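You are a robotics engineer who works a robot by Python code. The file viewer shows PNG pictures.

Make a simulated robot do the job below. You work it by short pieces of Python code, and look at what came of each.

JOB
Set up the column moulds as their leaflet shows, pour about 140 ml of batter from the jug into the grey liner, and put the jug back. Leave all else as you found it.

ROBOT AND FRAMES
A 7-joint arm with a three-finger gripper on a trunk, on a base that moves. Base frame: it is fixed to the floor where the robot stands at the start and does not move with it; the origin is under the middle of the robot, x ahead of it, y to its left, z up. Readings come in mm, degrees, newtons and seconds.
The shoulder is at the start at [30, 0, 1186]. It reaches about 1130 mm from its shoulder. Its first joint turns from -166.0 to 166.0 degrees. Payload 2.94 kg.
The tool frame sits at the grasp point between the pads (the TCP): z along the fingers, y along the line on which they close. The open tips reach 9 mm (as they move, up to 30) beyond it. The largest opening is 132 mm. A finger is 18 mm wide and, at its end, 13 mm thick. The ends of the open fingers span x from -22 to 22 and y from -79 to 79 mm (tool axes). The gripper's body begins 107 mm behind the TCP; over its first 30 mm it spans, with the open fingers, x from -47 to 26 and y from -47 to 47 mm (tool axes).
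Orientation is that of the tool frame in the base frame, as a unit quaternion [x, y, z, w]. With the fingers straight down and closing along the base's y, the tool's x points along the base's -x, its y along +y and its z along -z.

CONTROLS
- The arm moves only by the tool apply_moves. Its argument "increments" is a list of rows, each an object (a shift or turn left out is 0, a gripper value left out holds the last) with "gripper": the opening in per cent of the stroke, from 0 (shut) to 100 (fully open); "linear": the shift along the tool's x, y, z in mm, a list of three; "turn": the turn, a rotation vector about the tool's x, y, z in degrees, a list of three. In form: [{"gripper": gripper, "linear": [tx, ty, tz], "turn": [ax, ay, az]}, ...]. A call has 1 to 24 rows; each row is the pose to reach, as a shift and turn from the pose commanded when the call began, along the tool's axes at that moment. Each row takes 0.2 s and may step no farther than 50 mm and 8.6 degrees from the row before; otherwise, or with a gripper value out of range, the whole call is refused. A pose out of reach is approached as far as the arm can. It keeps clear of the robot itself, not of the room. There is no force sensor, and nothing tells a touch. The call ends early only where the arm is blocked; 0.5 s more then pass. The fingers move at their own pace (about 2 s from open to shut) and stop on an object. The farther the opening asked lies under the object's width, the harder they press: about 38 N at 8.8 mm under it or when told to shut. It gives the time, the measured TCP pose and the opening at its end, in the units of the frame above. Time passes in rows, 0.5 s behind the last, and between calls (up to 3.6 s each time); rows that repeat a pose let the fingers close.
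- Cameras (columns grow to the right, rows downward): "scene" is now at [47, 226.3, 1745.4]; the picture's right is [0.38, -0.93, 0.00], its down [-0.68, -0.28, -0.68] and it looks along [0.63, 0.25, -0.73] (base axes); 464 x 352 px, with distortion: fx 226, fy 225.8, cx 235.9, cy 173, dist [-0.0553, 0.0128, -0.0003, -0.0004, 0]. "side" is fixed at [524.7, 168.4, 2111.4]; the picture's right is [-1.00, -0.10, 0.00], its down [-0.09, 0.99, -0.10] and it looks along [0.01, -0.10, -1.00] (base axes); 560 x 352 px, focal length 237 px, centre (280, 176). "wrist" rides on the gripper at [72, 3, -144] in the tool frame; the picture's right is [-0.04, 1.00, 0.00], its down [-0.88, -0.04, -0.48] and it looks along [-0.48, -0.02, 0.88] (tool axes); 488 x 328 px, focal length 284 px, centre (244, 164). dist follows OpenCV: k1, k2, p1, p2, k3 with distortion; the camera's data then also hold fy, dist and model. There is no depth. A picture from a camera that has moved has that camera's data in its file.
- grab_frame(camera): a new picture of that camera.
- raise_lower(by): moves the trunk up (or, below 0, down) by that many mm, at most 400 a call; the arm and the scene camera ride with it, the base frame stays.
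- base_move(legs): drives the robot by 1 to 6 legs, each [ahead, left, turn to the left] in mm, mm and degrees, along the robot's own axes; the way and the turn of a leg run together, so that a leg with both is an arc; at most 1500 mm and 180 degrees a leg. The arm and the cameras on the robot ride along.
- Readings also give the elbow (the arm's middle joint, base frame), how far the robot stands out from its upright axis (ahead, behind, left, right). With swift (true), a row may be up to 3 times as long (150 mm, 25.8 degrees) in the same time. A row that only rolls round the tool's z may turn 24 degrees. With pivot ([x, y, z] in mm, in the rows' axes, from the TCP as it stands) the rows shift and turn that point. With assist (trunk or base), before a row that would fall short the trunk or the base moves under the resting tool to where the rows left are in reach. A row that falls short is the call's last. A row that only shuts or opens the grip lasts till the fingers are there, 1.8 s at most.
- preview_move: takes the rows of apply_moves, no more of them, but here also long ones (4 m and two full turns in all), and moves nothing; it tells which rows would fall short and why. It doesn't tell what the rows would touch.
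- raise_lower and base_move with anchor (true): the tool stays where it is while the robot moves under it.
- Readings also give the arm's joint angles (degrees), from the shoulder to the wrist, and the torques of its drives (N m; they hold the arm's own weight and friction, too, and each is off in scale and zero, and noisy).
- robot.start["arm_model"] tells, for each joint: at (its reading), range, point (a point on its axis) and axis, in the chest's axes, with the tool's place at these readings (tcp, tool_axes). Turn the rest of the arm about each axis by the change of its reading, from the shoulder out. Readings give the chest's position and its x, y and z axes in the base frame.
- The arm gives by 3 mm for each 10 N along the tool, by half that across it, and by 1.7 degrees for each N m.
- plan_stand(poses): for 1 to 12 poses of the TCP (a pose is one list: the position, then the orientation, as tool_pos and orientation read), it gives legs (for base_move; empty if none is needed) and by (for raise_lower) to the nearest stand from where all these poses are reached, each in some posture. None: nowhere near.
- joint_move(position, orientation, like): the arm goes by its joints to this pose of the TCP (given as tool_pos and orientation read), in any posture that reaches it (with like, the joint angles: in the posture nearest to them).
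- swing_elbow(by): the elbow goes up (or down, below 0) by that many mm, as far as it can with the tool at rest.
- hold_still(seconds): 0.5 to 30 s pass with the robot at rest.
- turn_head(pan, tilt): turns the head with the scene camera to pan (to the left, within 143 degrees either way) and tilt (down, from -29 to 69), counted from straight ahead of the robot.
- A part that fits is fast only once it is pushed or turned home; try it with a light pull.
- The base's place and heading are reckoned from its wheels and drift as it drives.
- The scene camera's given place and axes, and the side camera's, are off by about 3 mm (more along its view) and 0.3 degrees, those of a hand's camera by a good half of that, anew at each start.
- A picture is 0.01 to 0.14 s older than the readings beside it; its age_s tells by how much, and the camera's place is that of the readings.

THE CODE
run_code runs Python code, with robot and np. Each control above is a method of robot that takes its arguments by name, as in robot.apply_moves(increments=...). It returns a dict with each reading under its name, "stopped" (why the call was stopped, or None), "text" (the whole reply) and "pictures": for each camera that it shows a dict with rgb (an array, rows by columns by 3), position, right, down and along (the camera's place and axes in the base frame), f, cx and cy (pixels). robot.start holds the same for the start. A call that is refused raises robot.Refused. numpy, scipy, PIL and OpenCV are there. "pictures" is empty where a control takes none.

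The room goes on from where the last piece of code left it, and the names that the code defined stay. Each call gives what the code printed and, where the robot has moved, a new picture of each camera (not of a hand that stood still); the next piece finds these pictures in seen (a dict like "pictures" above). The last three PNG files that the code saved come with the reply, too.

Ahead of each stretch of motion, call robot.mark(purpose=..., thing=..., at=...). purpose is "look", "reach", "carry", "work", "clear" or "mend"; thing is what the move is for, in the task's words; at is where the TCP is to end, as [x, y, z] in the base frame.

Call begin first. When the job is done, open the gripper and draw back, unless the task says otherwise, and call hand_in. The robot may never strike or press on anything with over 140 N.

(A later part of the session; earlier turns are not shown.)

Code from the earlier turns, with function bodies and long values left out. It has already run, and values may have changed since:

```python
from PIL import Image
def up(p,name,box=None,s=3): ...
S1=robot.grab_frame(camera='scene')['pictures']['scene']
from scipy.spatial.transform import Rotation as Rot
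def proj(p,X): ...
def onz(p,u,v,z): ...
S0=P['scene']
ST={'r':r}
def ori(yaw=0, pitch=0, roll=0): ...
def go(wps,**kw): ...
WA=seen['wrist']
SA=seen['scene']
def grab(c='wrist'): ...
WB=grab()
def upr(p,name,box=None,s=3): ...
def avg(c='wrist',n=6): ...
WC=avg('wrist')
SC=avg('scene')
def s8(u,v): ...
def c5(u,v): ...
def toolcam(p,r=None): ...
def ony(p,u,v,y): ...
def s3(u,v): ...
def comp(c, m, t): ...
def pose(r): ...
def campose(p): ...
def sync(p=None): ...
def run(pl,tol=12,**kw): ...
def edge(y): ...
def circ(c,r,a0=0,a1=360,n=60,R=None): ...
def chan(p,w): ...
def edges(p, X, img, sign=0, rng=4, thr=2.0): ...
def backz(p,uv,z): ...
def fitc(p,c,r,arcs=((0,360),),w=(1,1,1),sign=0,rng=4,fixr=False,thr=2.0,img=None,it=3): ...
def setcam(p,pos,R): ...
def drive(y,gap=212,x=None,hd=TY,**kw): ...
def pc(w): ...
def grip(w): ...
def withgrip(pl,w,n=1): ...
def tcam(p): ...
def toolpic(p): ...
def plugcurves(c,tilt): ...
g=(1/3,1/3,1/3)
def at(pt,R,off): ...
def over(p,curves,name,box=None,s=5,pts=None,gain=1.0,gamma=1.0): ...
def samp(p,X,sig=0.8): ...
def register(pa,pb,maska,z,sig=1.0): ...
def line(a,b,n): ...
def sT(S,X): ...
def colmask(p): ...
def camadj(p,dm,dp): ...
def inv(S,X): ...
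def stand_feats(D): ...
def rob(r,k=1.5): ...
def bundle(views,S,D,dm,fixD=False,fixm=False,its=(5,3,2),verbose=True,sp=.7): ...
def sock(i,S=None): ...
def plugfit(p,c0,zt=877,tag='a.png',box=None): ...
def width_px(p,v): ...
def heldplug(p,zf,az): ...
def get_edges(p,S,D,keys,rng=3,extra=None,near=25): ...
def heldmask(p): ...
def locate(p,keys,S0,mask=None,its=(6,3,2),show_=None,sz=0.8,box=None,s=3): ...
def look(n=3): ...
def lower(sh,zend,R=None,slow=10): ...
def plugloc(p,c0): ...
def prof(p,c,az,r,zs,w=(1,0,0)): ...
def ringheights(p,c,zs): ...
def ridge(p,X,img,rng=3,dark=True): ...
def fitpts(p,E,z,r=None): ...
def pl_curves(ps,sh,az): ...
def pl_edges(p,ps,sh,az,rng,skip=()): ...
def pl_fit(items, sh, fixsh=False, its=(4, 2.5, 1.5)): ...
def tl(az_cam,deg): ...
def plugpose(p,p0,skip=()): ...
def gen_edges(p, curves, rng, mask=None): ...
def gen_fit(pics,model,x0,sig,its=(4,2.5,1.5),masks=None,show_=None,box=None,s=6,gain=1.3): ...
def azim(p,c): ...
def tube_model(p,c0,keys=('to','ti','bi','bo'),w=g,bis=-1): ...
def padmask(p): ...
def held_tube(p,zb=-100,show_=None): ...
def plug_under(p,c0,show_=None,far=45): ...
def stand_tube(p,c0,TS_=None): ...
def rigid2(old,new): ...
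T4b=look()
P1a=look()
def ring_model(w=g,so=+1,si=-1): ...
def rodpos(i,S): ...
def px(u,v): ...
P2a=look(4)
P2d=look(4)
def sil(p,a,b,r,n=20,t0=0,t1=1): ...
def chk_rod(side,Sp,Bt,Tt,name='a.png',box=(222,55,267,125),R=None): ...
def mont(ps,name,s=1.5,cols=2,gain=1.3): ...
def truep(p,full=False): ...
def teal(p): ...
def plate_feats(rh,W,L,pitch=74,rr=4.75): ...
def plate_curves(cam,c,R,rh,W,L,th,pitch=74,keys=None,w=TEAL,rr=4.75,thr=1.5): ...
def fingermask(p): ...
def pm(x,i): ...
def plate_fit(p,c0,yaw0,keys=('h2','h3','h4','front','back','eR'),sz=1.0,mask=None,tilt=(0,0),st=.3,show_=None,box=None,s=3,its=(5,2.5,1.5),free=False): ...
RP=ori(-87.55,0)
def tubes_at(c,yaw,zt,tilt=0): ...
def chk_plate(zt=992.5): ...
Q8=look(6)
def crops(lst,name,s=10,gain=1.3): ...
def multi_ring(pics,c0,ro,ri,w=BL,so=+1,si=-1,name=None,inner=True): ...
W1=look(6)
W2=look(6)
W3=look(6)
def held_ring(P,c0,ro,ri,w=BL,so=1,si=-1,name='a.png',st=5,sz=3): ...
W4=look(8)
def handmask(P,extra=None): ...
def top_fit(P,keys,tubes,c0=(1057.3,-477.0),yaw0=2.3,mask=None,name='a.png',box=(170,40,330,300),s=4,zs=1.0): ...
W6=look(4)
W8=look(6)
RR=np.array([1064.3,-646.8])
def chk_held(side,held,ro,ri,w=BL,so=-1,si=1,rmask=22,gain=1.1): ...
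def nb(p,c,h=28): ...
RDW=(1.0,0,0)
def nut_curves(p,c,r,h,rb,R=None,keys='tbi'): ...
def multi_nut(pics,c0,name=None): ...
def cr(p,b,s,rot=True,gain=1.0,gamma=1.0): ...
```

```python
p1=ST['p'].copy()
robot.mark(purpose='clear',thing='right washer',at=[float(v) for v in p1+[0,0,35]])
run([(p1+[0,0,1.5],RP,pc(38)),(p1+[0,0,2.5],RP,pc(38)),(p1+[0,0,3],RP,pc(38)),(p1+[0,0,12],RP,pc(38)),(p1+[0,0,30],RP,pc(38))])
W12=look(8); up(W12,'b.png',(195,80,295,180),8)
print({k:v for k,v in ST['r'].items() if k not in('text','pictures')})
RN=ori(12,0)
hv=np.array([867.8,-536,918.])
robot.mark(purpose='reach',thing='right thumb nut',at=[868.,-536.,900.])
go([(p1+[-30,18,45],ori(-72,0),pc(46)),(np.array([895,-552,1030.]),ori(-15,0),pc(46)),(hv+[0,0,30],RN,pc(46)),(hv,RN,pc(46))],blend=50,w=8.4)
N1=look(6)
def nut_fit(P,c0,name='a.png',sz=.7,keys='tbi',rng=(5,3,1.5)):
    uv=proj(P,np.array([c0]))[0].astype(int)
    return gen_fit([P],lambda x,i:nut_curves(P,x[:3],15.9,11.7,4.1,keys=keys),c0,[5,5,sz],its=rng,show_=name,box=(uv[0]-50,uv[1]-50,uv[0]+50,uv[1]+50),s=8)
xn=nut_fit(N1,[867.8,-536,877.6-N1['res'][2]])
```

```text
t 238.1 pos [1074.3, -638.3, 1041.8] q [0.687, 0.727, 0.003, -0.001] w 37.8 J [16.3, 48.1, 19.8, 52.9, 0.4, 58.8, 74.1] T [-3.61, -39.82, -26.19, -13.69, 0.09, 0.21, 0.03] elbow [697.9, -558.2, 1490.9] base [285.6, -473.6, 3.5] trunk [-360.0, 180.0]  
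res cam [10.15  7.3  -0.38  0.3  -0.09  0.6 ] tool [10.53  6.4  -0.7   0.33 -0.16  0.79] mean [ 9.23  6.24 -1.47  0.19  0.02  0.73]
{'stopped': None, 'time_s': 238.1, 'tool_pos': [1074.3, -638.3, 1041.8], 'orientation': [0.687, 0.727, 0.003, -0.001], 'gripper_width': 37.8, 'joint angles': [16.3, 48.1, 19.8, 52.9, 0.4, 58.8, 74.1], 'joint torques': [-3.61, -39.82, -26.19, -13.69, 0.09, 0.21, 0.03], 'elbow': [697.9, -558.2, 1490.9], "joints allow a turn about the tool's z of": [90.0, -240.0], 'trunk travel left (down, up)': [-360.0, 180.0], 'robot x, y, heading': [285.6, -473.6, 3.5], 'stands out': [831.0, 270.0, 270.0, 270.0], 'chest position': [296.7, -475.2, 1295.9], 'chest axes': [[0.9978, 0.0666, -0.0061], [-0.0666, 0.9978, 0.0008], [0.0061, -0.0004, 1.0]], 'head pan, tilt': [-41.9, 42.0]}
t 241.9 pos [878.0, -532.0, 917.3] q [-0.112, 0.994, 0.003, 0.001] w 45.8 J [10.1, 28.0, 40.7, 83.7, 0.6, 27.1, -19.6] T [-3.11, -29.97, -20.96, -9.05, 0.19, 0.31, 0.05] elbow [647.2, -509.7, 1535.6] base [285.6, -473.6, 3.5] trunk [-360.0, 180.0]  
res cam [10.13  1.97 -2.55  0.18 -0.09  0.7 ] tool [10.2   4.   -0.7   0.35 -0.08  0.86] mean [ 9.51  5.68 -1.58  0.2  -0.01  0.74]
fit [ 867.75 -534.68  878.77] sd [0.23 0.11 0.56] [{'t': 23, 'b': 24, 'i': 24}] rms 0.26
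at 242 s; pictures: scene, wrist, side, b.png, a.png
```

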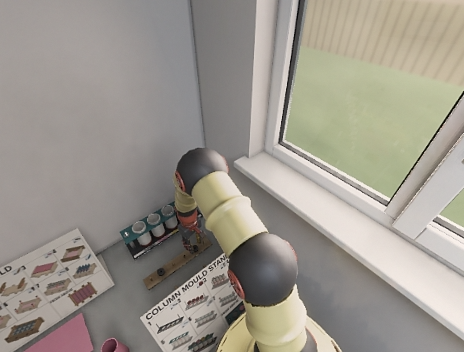

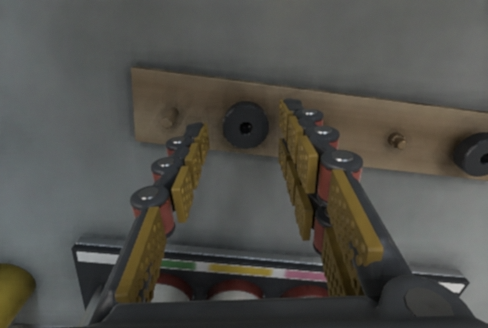

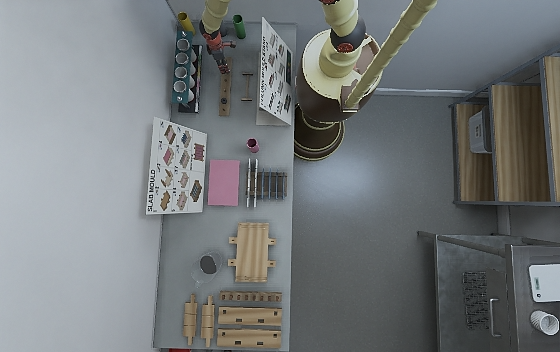

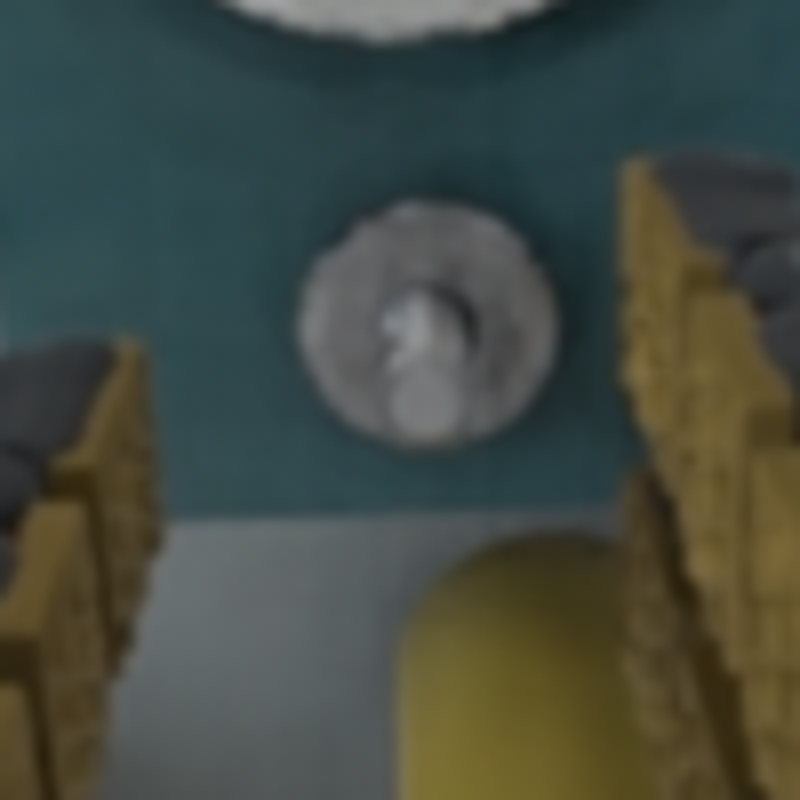

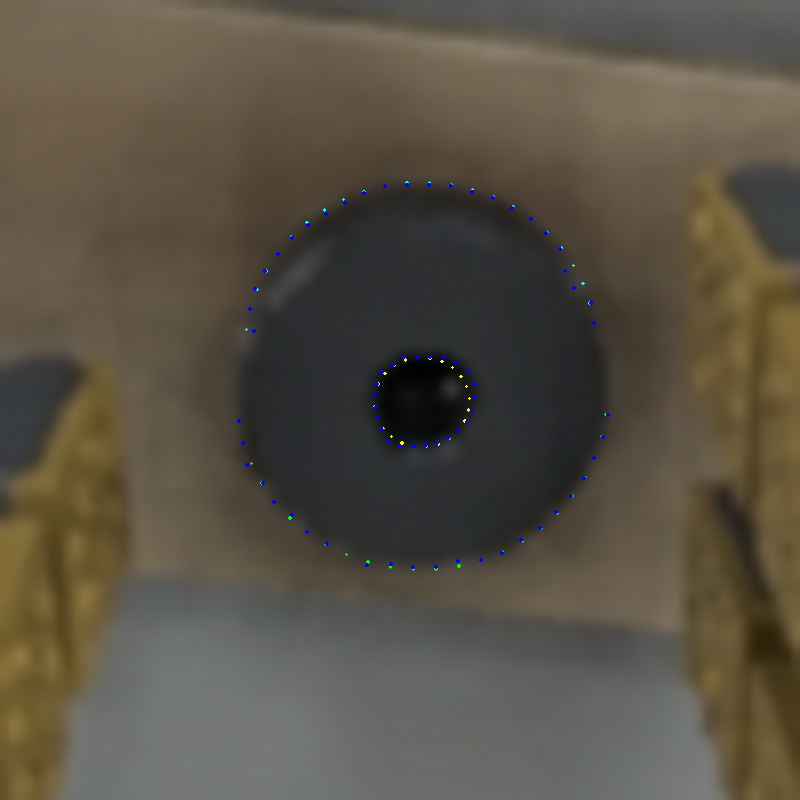

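```python
gp=at(xn[:3],RN,[-0.3,0.1,21]); print(gp)
run([(gp+[0,0,z],RN,pc(w)) for z,w in ((11,45),(4,43),(0,42))])
N2=look(6)
xn2=nut_fit(N2,[*xn[:2],877.6-N2['res'][2]])
print(RN.inv().apply(xn2-ST['p']))
```

```text
[ 867.48 -534.84  899.77]
t 243.4 pos [878.5, -530.6, 898.0] q [-0.112, 0.994, 0.002, 0.0] w 41.8 J [9.9, 30.0, 41.2, 82.6, 0.5, 26.0, -19.2] T [-3.13, -30.42, -20.73, -8.98, 0.04, 0.22, 0.06] elbow [653.2, -509.8, 1520.1] base [285.6, -473.6, 3.5] trunk [-360.0, 180.0]  
res cam [10.33  3.   -1.54  0.11  0.08  0.74] tool [11.02  4.24 -1.77  0.23  0.02  0.86] mean [ 9.99  5.23 -1.93  0.21 -0.01  0.75]
fit [ 867.61 -535.38  878.92] sd [0.24 0.1  0.52] [{'t': 23, 'b': 20, 'i': 24}] rms 0.29
[-0.01 -0.55 20.86]
at 243 s; pictures: scene, wrist, side, a.png
```

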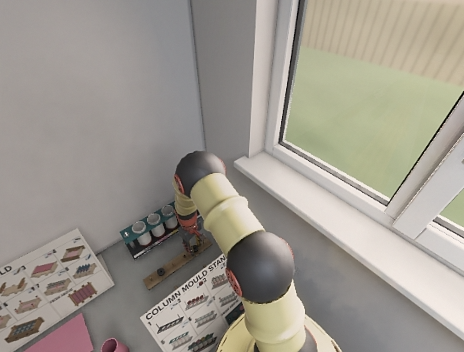

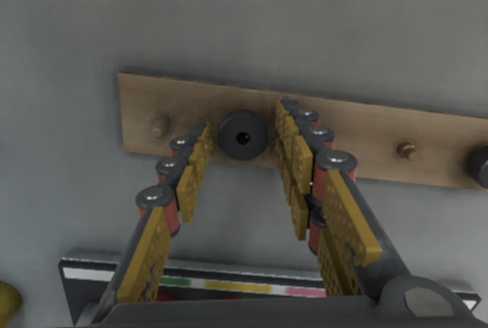

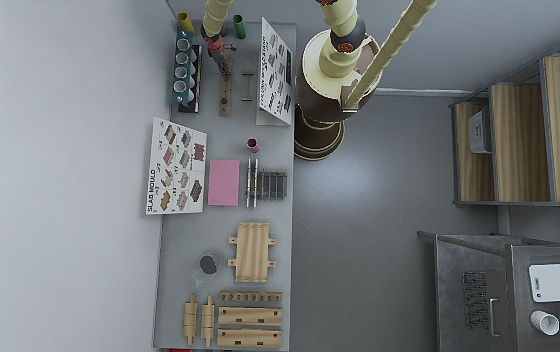

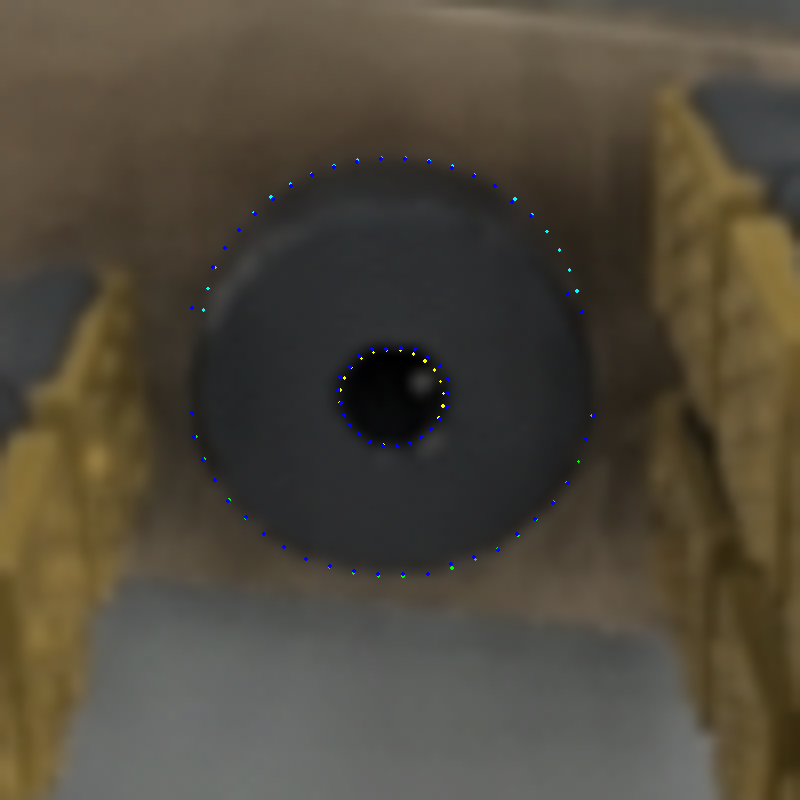

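```python
gp=ST['p']+RN.apply([0.2,-0.6,0.3])
run([(gp,RN,pc(37)),(gp,RN,pc(22))])
robot.mark(purpose='carry',thing='right thumb nut',at=[1064.,-647.,1030.])
run([(gp+[0,0,z],RN,None) for z in (3,8,18,34)])
N3=look(6)
def held_nut(P,h0,name='a.png',st=3,sz=1.0,keys='tbi'):
    Q=toolpic(P); R0=ori(0,0); c0=R0.apply(h0); az=azim(Q,c0)
    def m(x,i):
        R=Rot.from_rotvec(np.radians([x[3],x[4],0])); c=np.array(x[:3]); d={}
        if 't' in keys: d['t']=(circ(c,15.9,az+125,az+235,20,R),RDW,0,1.5)
        if 'b' in keys: d['b']=(circ(c-R.apply([0,0,11.7]),15.9,az-55,az+55,20,R),RDW,0,1.5)
        if 'i' in keys: d['i']=(circ(c,4.1,0,345,24,R),g,-1,2)
        return d
    x=gen_fit([Q],m,[*c0,0,0],[3,3,sz,st,st],its=(3,2,1.5),show_=name,box=(195,88,295,188),s=8,gain=1.6)
    h=R0.inv().apply(x[:3]); print('in hand',h); return h
hn=held_nut(N3,[-0.2,0,20.6])
```

```text
t 245.2 pos [878.0, -530.7, 897.4] q [-0.111, 0.994, 0.001, -0.001] w 30.6 J [9.8, 30.2, 41.2, 82.5, 0.4, 26.1, -19.1] T [-2.52, -30.54, -20.89, -8.22, 0.06, 0.23, -0.02] elbow [654.2, -510.4, 1521.5] base [285.6, -473.6, 3.5] trunk [-360.0, 180.0]  
t 246.5 pos [877.4, -531.9, 931.5] q [-0.111, 0.994, 0.001, -0.001] w 30.6 J [9.9, 26.7, 40.1, 84.4, 0.3, 28.7, -19.1] T [-3.3, -30.19, -21.77, -9.44, -0.01, 0.44, 0.11] elbow [640.1, -504.2, 1542.8] base [285.6, -473.6, 3.5] trunk [-360.0, 180.0]  
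res cam [ 8.6   3.26 -2.84  0.04  0.23  0.83] tool [ 9.99  3.57 -1.97  0.1   0.13  0.74] mean [10.41  4.65 -2.06  0.22 -0.    0.76]
fit [  1.37   0.11 -21.64  -0.55   1.65] sd [0.32 0.17 0.6  1.59 1.58] [{'t': 20, 'b': 20, 'i': 23}] rms 0.17
in hand [-1.37  0.11 21.64]
at 246 s; pictures: scene, wrist, side, a.png
```

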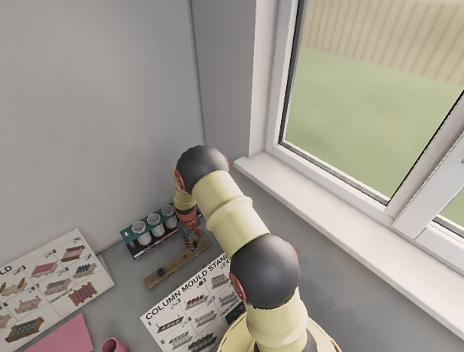

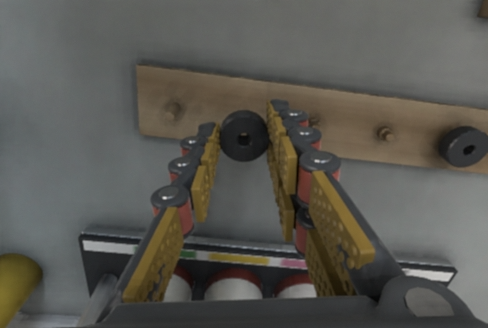

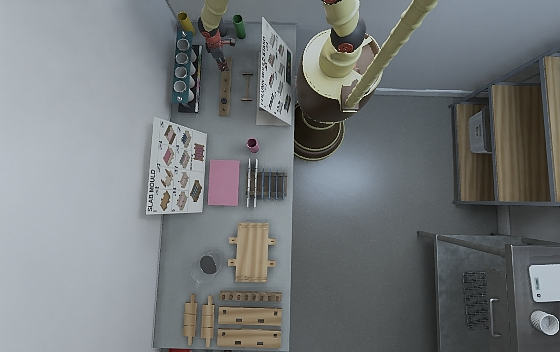

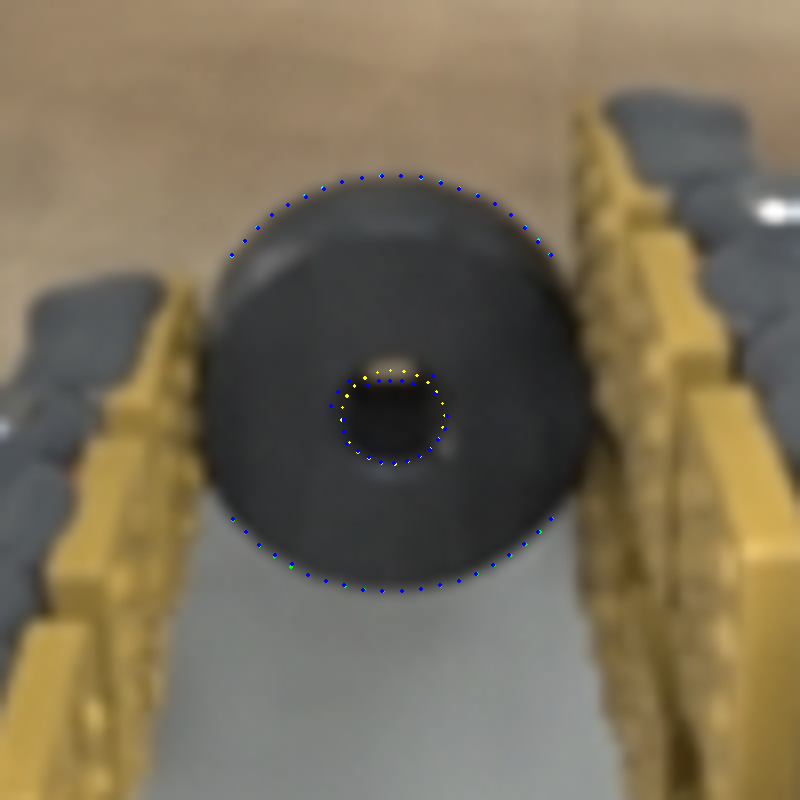

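```python
HN=np.array([-1.1,0.1,21.2])
RS=ori(92.3,0)
hv=at([*RR,1070],RS,HN); print(hv)
go([(np.array([905,-557,1050.]),ori(40,0)),(np.array([1035,-630,1100.]),ori(86,0)),(hv,RS)],blend=50,w=8.4)
N4=look(8)
print(ST['r']['stands out'])
mk=handmask(N4,(244,136,30))
xt4,rods=top_fit(N4,['eR','front','back'],[3,4],mask=mk,name='a.png',c0=(1057.5,-476.8),box=(160,40,330,290),s=4)
r0=rods[1]
over(N4,[circ(r0+[0,0,2.5],11.9,n=36),circ(r0+[0,0,20],3.1,n=24)],'b.png',(219,75,269,135),16,gain=1.3)
```

```text
[1064.44 -647.9  1091.2 ]
t 249.8 pos [1077.6, -640.0, 1088.0] q [0.726, -0.687, -0.001, -0.003] w 30.6 J [16.4, 46.1, 18.2, 52.4, 0.4, 62.8, -106.0] T [-2.94, -39.53, -26.76, -14.91, -0.08, 0.22, 0.06] elbow [688.7, -559.3, 1510.9] base [285.6, -473.6, 3.5] trunk [-360.0, 180.0]  
res cam [13.94  4.86 -3.2   0.16 -0.13  0.78] tool [13.16  7.9  -3.2   0.33 -0.16  0.86] mean [10.95  5.03 -2.12  0.22 -0.02  0.76]
[833.0, 270.0, 270.0, 314.0]
fit [1057.1  -476.84  982.16    2.16   -0.21] sd [0.12 0.26 0.34 0.08 0.14] [{'front': 15, 'back': 26, 'eR': 12, 't3': 52, 'ti3': 60, 't4': 18, 'ti4': 20}] rms 0.47
rods [1050.7  -306.96  981.53] [1063.5  -646.72  982.79]
at 250 s; pictures: scene, wrist, side, a.png, b.png
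```

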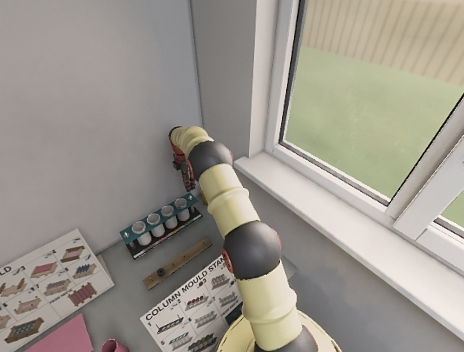

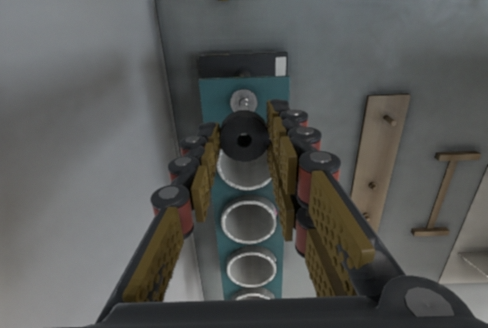

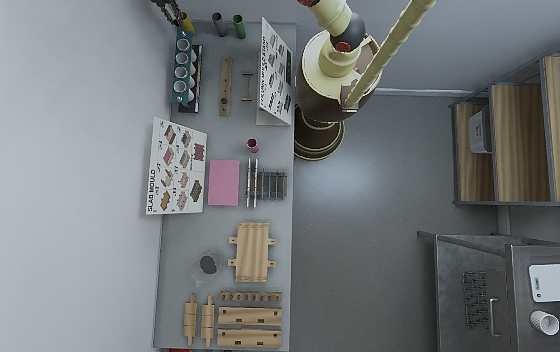

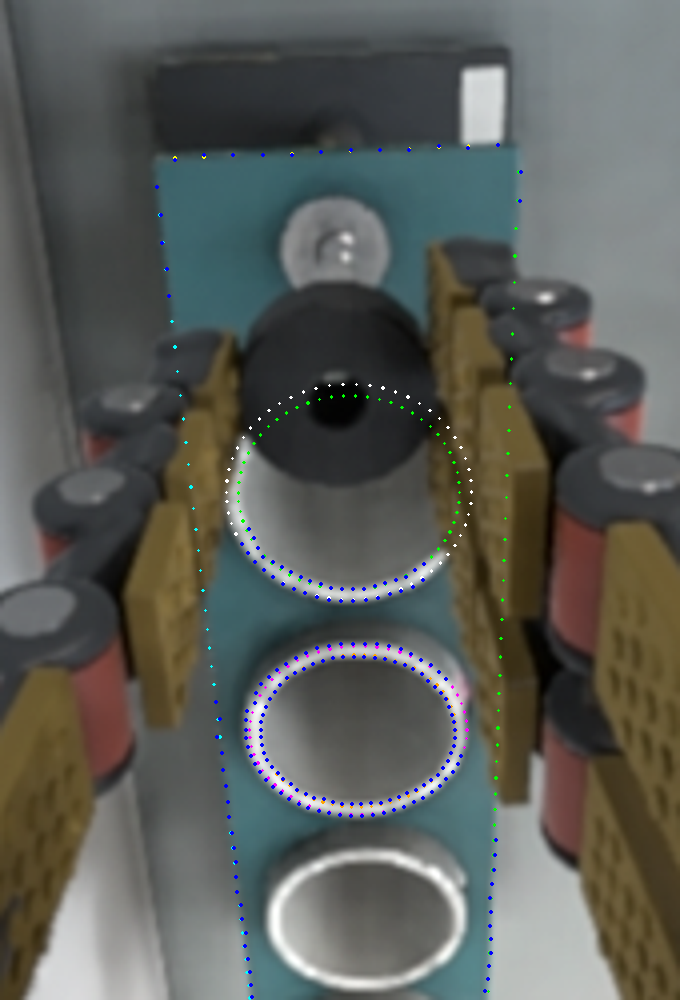

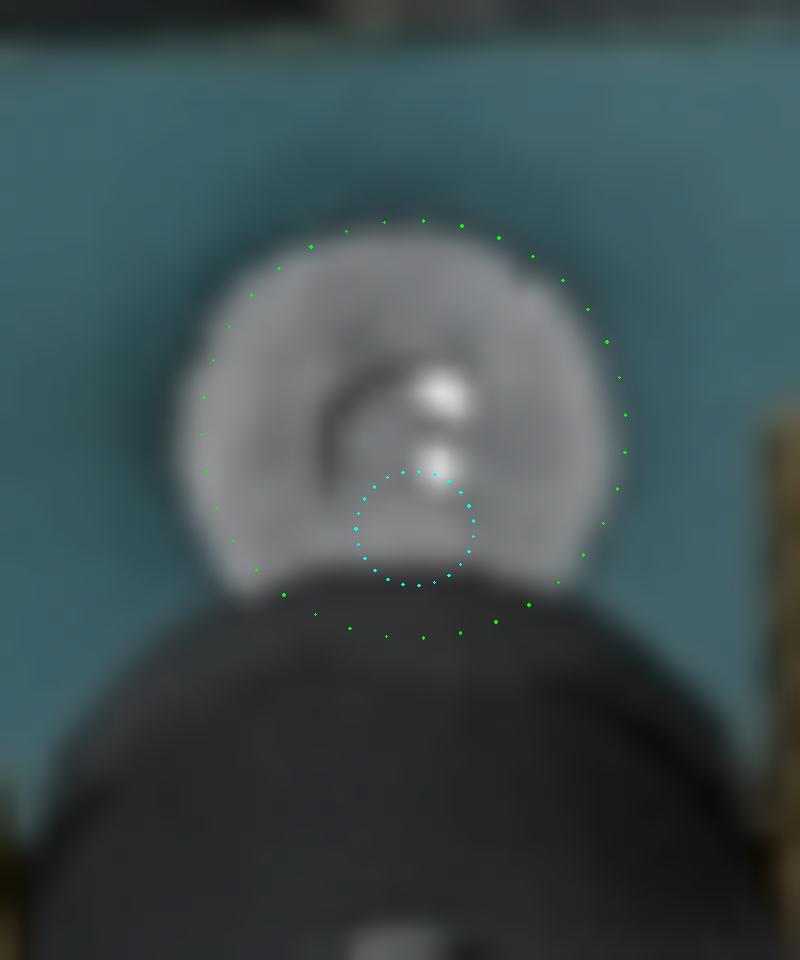

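```python
for u,v in ((158,10),(166,80),(175,135),(200,262)): print(onz(N4,u,v,851))
rod=r0[:2]+[0.6,0.4]
p1=at([*rod,1002.6+17.5+3],RS,HN); print(p1)
run([(p1+[0,0,z],RS,None) for z in (35,18,6,0)])
def chk_nut(side,h,c0=(1057.5,-477)):
    P=look(8); mk=handmask(P,(244,136,30))
    x,rods=top_fit(P,['eR' if side<0 else 'eL','front','back'],[3,4] if side<0 else [1],mask=mk,name='a.png',c0=c0,box=(160,0,330,300),s=4)
    r0=rods[1 if side<0 else 0]; c=ST['p']+ST['R'].apply(h); print('nut top',c,'rod',r0)
    return P,r0,c
N5,r0,c=chk_nut(-1,HN)
hn=held_nut(N5,HN,name='b.png')
```

```text
[1166.4  -719.64  851.  ]
[1167.78 -637.96  851.  ]
[1165.15 -559.23  851.  ]
[1148.47 -299.5   851.  ]
[1064.25 -647.41 1044.3 ]
t 251.7 pos [1077.9, -639.2, 1042.9] q [0.726, -0.687, -0.001, -0.003] w 30.6 J [16.4, 48.3, 19.7, 52.4, 0.5, 59.1, -106.0] T [-3.78, -39.81, -25.25, -13.99, 0.04, 0.34, 0.06] elbow [698.6, -559.2, 1492.7] base [285.6, -473.6, 3.5] trunk [-360.0, 180.0]  
res cam [13.41  5.62 -1.73  0.14 -0.26  0.9 ] tool [13.65  8.21 -1.4   0.33 -0.16  0.86] mean [11.56  5.32 -2.08  0.22 -0.05  0.79]
fit [1057.87 -477.05  980.64    2.07   -0.24] sd [0.13 0.24 0.26 0.1  0.13] [{'front': 10, 'back': 18, 'eR': 11, 't3': 57, 'ti3': 60, 't4': 20, 'ti4': 28}] rms 0.5
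rods [1051.73 -307.17  979.93] [1064.01 -646.94  981.36]
nut top [1064.1  -646.32 1023.1 ] rod [1064.01 -646.94  981.36]
fit [  1.42  -0.2  -21.18   1.19   3.89] sd [0.3  0.2  0.68 1.73 1.45] [{'t': 19, 'b': 19, 'i': 17}] rms 0.32
in hand [-1.42 -0.2  21.18]
at 252 s; pictures: scene, wrist, side, a.png, b.png
```

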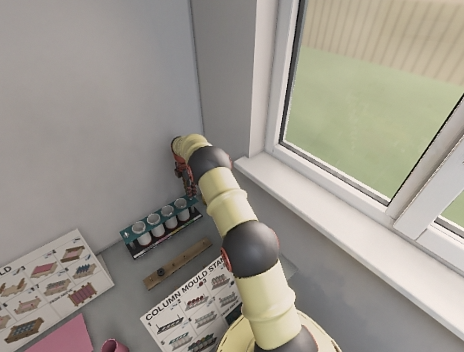

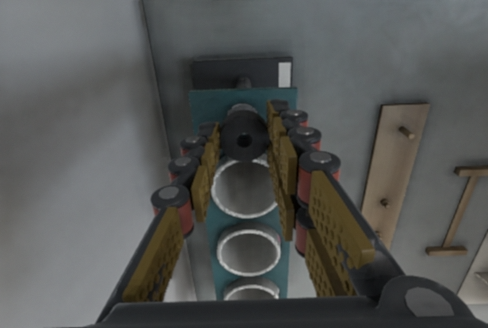

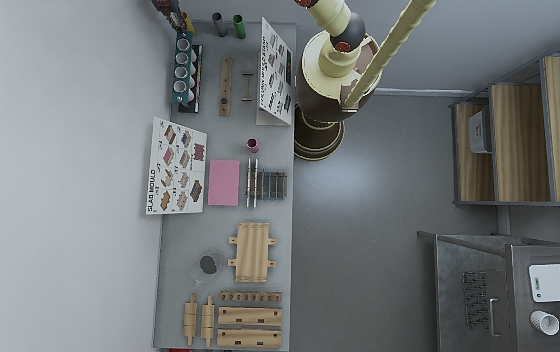

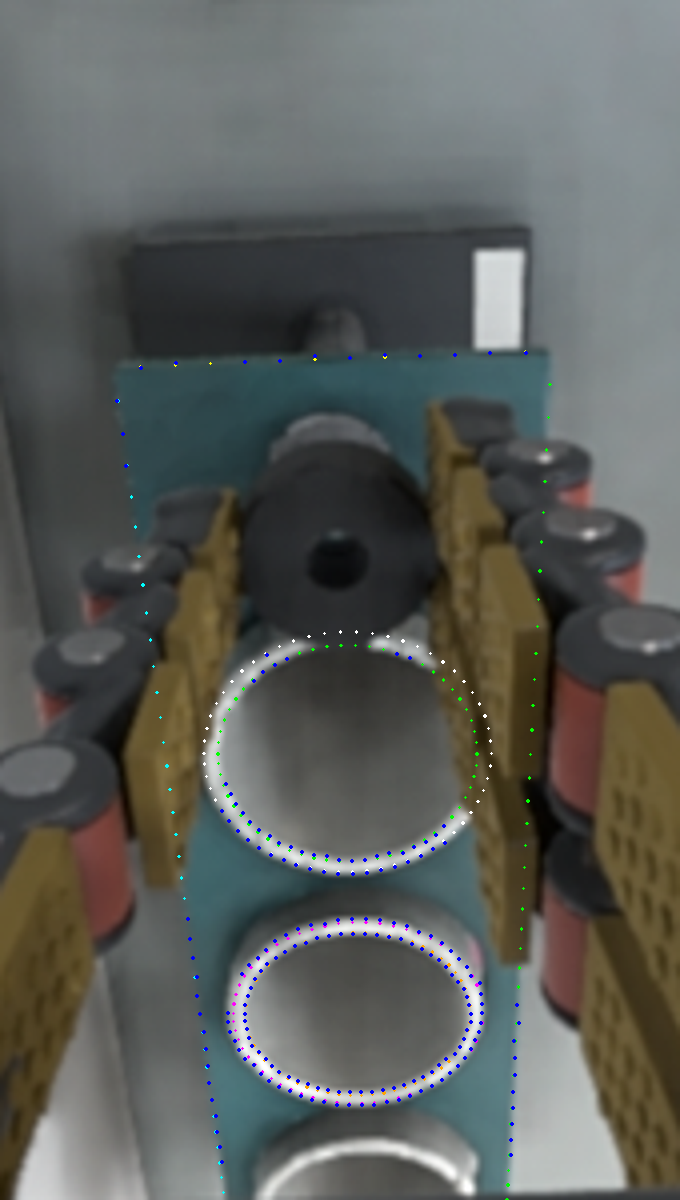

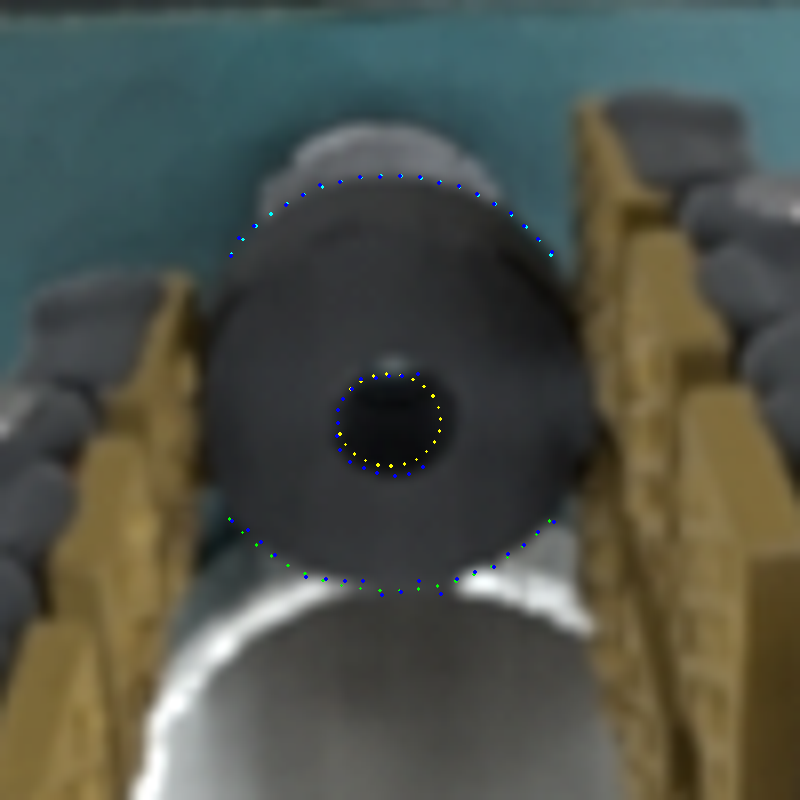

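```python
robot.mark(purpose='work',thing='right thumb nut',at=[1064.5,-647.5,1022.])
p1=ST['p']+[0.4,-0.2,0]
run([(np.r_[p1[:2],z],RS,None) for z in (1042.5,1040,1037.5,1035.5)])
N6,r0,c=chk_nut(-1,HN)
hn=held_nut(N6,HN,name='b.png')
print('nut top over plate',c[2]-r0[2])
```

```text
t 252.8 pos [1075.7, -639.6, 1034.8] q [0.727, -0.687, -0.001, -0.004] w 30.6 J [16.5, 48.6, 20.0, 52.4, 0.6, 58.3, -106.2] T [-1.75, -38.08, -24.36, -12.21, -0.48, 0.7, 0.01] elbow [701.9, -559.1, 1483.4] base [285.6, -473.6, 3.5] trunk [-360.0, 180.0]  
res cam [12.95  6.15 -1.56  0.35 -0.48  0.84] tool [11.05  8.01 -0.7   0.41 -0.23  0.94] mean [11.46  5.48 -1.81  0.24 -0.1   0.81]
fit [1058.53 -476.74  980.11    1.99   -0.3 ] sd [0.14 0.27 0.26 0.11 0.13] [{'front': 11, 'back': 16, 'eR': 11, 't3': 57, 'ti3': 60, 't4': 25, 'ti4': 37}] rms 0.49
rods [1052.63 -306.84  979.22] [1064.44 -646.63  981.  ]
nut top [1064.5  -646.52 1014.3 ] rod [1064.44 -646.63  981.  ]
fit [  0.74  -0.09 -20.3    0.34  -0.41] sd [0.36 0.25 0.74 1.96 1.71] [{'t': 13, 'b': 18, 'i': 14}] rms 0.28
in hand [-0.74 -0.09 20.3 ]
nut top over plate 33.29885277511926
at 253 s; pictures: scene, wrist, side, a.png, b.png
```

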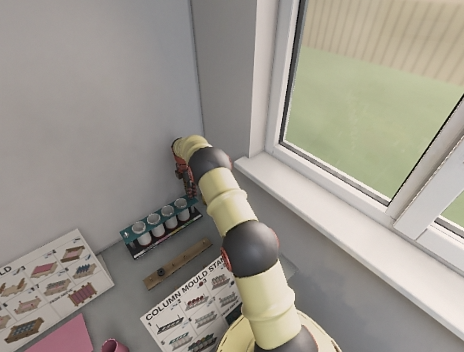

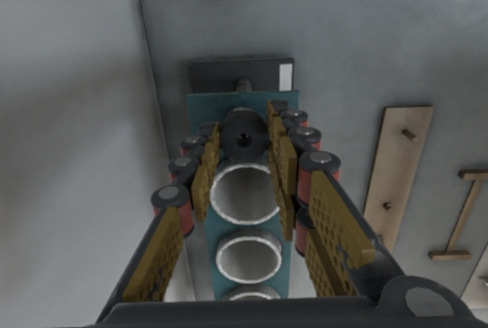

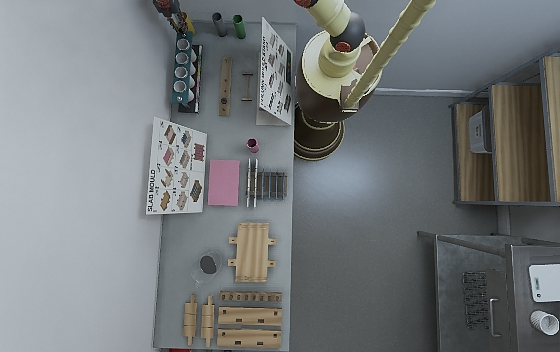

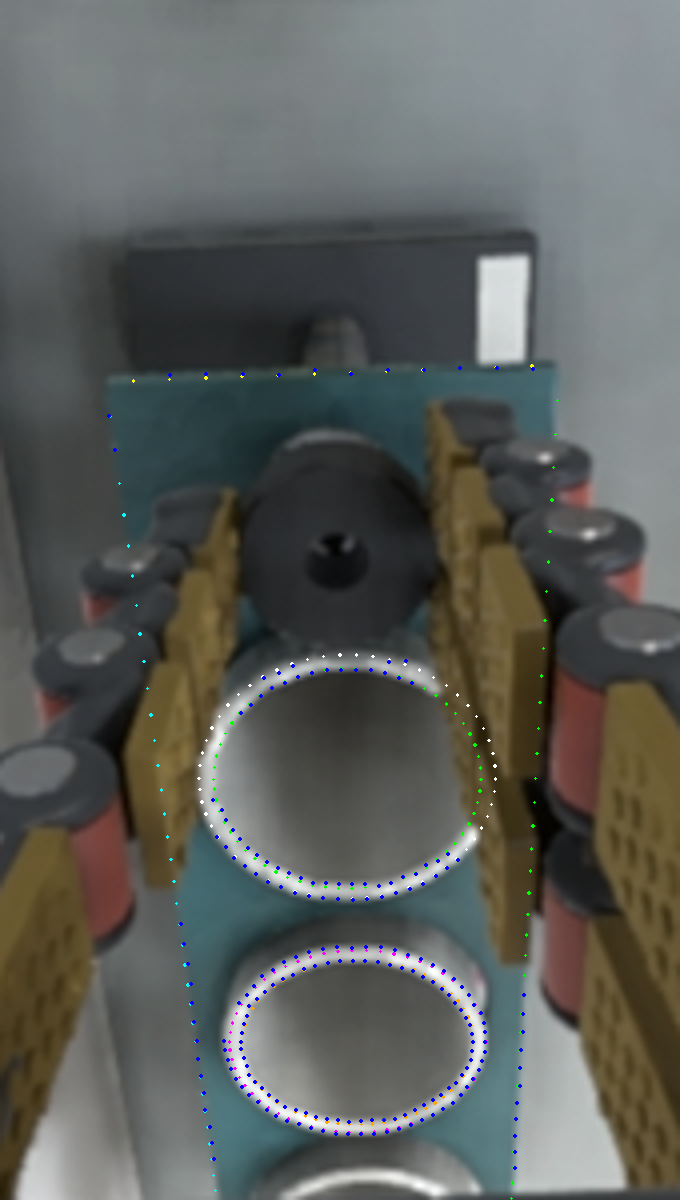

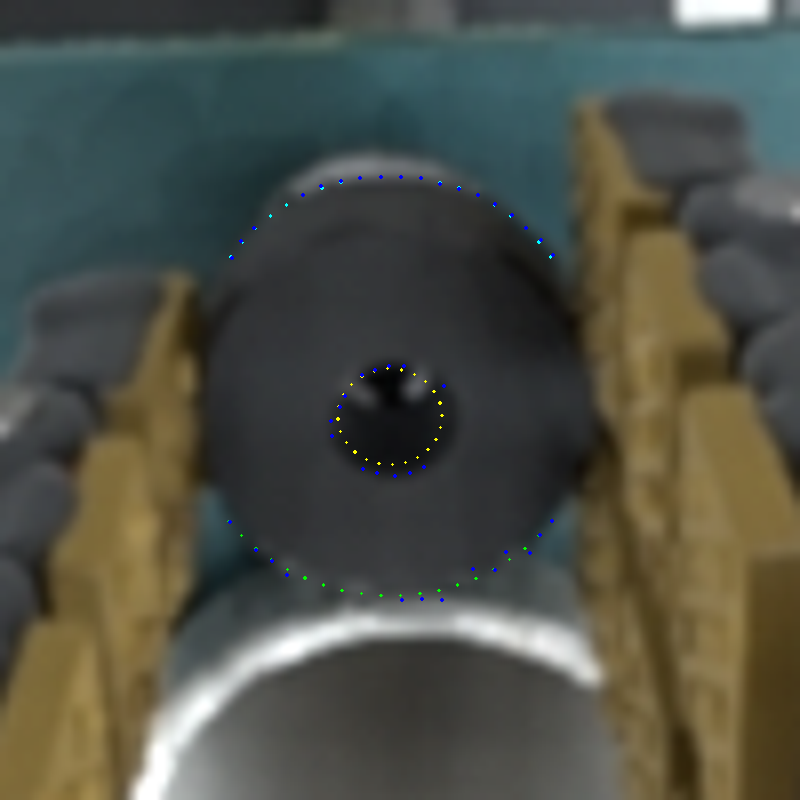

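```python
run([(np.r_[p1[:2],z],RS,None) for z in (1033.5,1031.5)])
N7,r0,c=chk_nut(-1,HN)
print('nut top over plate',c[2]-r0[2]); cr(N7,(195,88,295,188),8,False,1.6).save('b.png')
```

```text
t 253.6 pos [1076.8, -639.7, 1029.5] q [0.726, -0.688, -0.002, -0.002] w 30.6 J [16.5, 49.2, 20.0, 52.1, 0.5, 58.3, -106.2] T [-0.37, -41.03, -25.03, -12.82, -0.35, 0.22, -0.09] elbow [700.1, -557.7, 1485.3] base [285.6, -473.5, 3.5] trunk [-360.0, 180.0]  
res cam [12.4   6.41 -1.19  0.25 -0.16  0.88] tool [12.15  7.91 -2.    0.32  0.01  0.78] mean [11.48  5.55 -1.71  0.25 -0.1   0.81]
fit [1058.02 -477.12  981.06    2.01   -0.31] sd [0.14 0.28 0.27 0.11 0.13] [{'front': 11, 'back': 16, 'eR': 10, 't3': 59, 'ti3': 60, 't4': 30, 'ti4': 37}] rms 0.54
rods [1052.07 -307.22  980.14] [1063.98 -647.01  981.99]
nut top [1064.5  -646.52 1010.3 ] rod [1063.98 -647.01  981.99]
nut top over plate 28.310206816345953
at 254 s; pictures: scene, wrist, side, a.png, b.png
```

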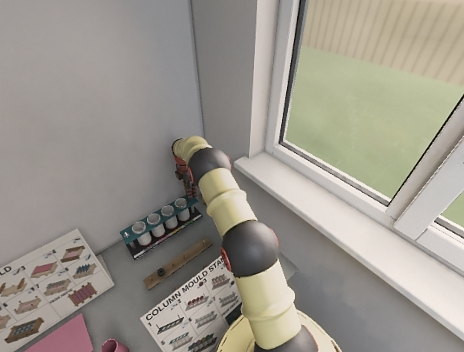

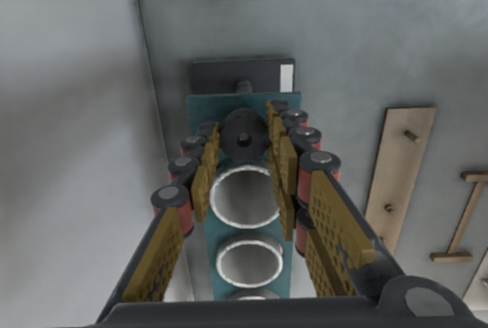

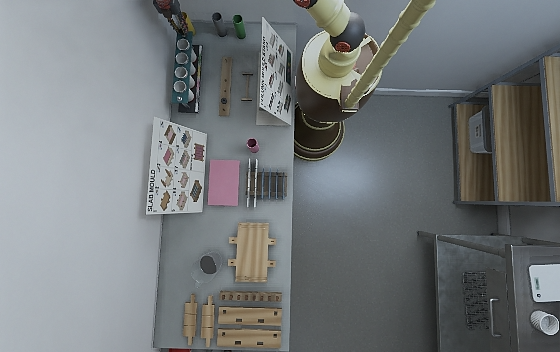

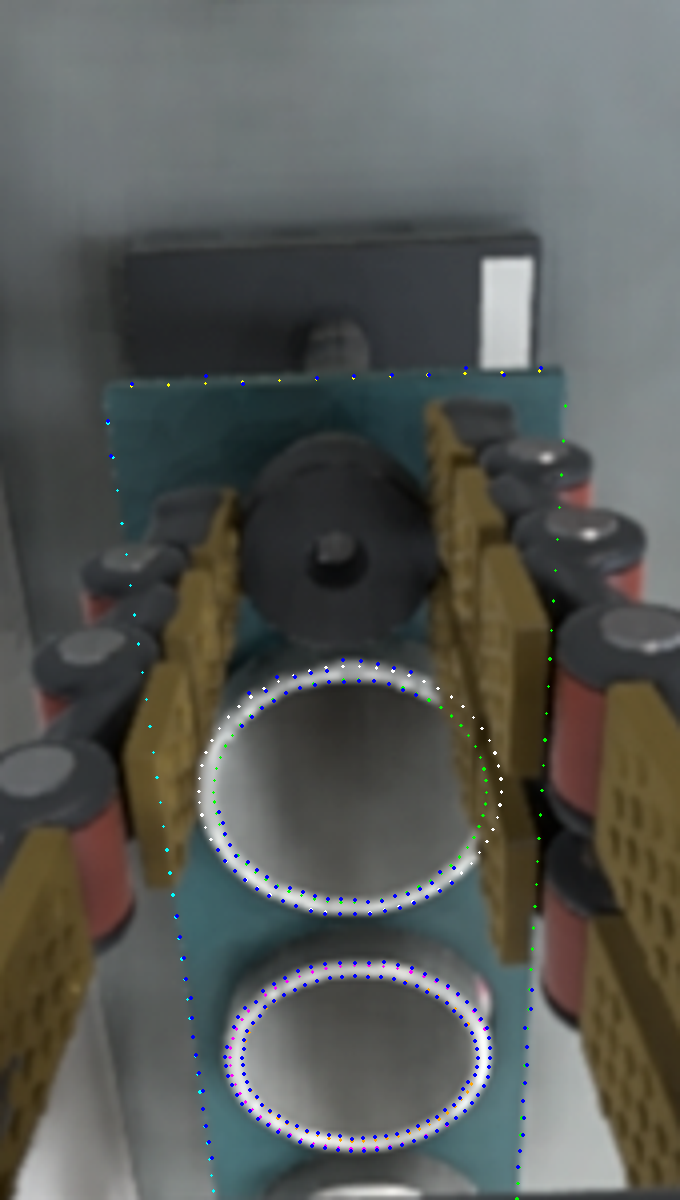

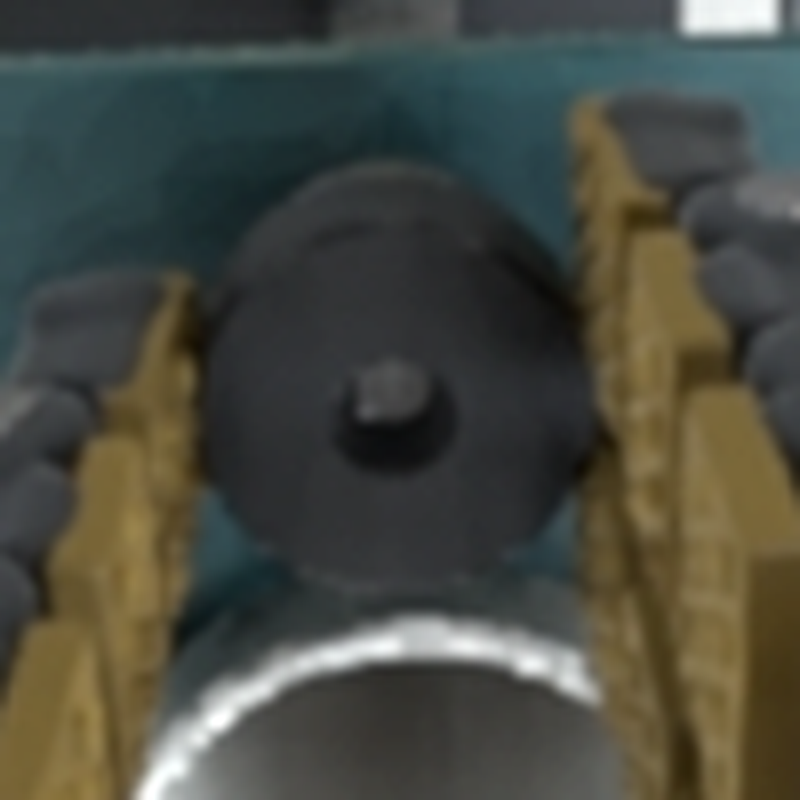

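```python
run([(np.r_[p1[:2],z],RS,None) for z in (1029.5,1027.5,1025.5)])
N8,r0,c=chk_nut(-1,HN)
print('nut top over plate',c[2]-r0[2]); cr(N8,(195,88,295,188),8,False,1.6).save('b.png')
```

```text
t 254.3 pos [1076.6, -639.7, 1029.5] q [0.727, -0.687, -0.001, -0.004] w 30.6 J [16.5, 49.4, 19.9, 51.9, 0.6, 58.3, -106.2] T [-0.73, -31.9, -19.97, -9.94, -0.84, 0.68, 0.03] elbow [701.3, -558.2, 1481.7] base [285.6, -473.6, 3.5] trunk [-360.0, 180.0]  
res cam [11.55  6.8   4.76  0.29 -0.27  0.9 ] tool [11.95  7.91  4.    0.41 -0.23  0.94] mean [11.66  5.61 -1.1   0.25 -0.11  0.84]
fit [1058.1  -477.37  975.18    2.01   -0.34] sd [0.14 0.29 0.28 0.11 0.13] [{'front': 11, 'back': 16, 'eR': 12, 't3': 59, 'ti3': 60, 't4': 30, 'ti4': 37}] rms 0.59
rods [1052.14 -307.48  974.17] [1064.05 -647.27  976.19]
nut top [1064.5  -646.52 1004.3 ] rod [1064.05 -647.27  976.19]
nut top over plate 28.114709877545465
at 254 s; pictures: scene, wrist, side, a.png, b.png
```

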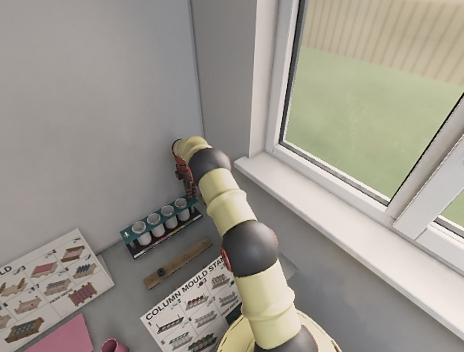

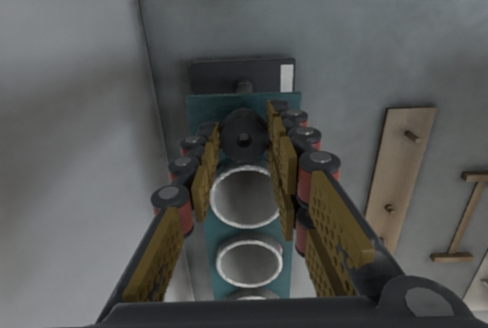

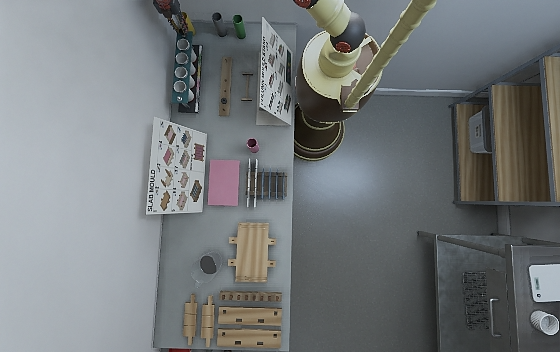

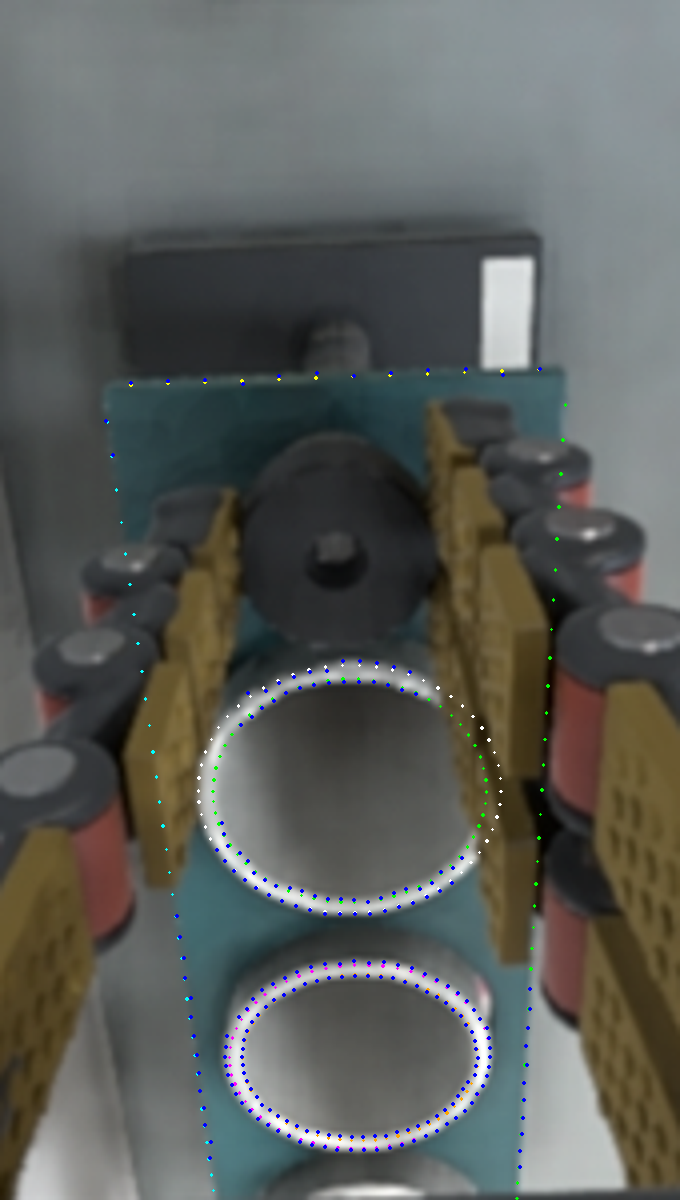

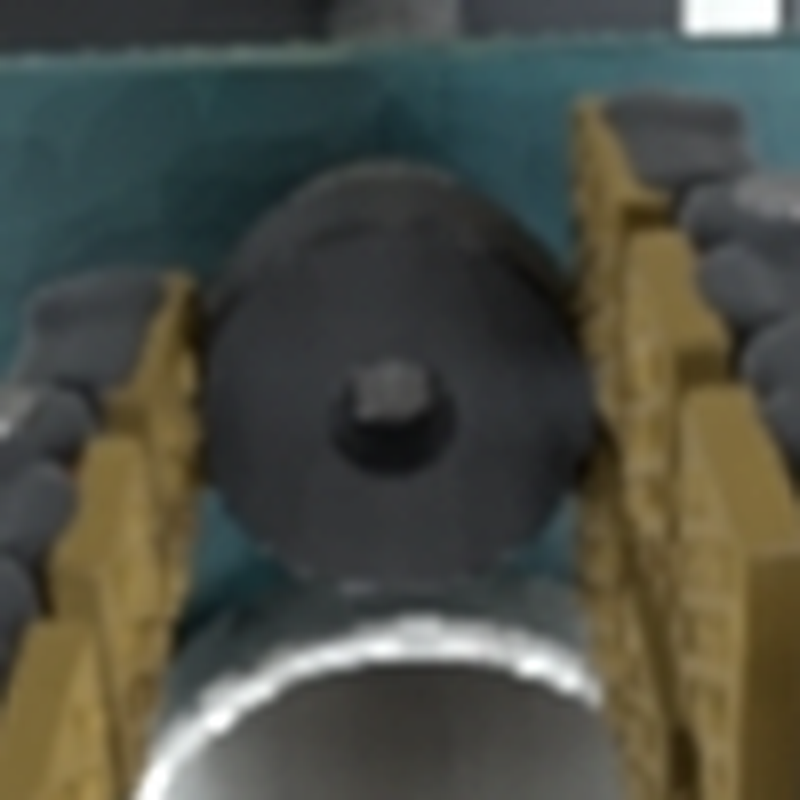

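```python
AX=np.array([1064.3,-646.7])
def screw(ax,h,y0,y1,z0,z1,step=16,grip_=None,ease=True):
    n=int(np.ceil(abs(y1-y0)/step))+(1 if ease else 0); w_=np.ones(n)
    if ease and n>2: w_[0]=w_[-1]=.5
    t=np.cumsum(w_)/w_.sum(); pl=[]
    for a in t:
        R=ori(y0+(y1-y0)*a,0); pl.append((at([*ax,0],R,[h[0],h[1],0])+[0,0,z0+(z1-z0)*a],R,grip_))
    return pl
pl=screw(AX,HN,92.3,-20,1027.5,1027.0)
try: run(pl)
except robot.Refused as e:
    print('refused',e); run(pl,swift=True)
N9=look(6); up(N9,'a.png',(150,40,340,260),4)
```

```text
t 256.5 pos [1076.4, -639.1, 1028.8] q [0.166, 0.986, 0.002, 0.004] w 30.6 J [16.3, 49.0, 20.0, 52.6, 0.3, 57.6, 6.4] T [-2.1, -35.33, -21.55, -11.01, 0.08, 0.98, -0.03] elbow [699.1, -560.5, 1485.6] base [285.6, -473.6, 3.5] trunk [-360.0, 180.0]  
res cam [12.14  6.76  1.57  0.12 -0.45  0.78] tool [13.17  7.32  1.8   0.15 -0.49  0.89] mean [11.97  6.12 -0.69  0.23 -0.16  0.84]
at 256 s; pictures: scene, wrist, side, a.png
```

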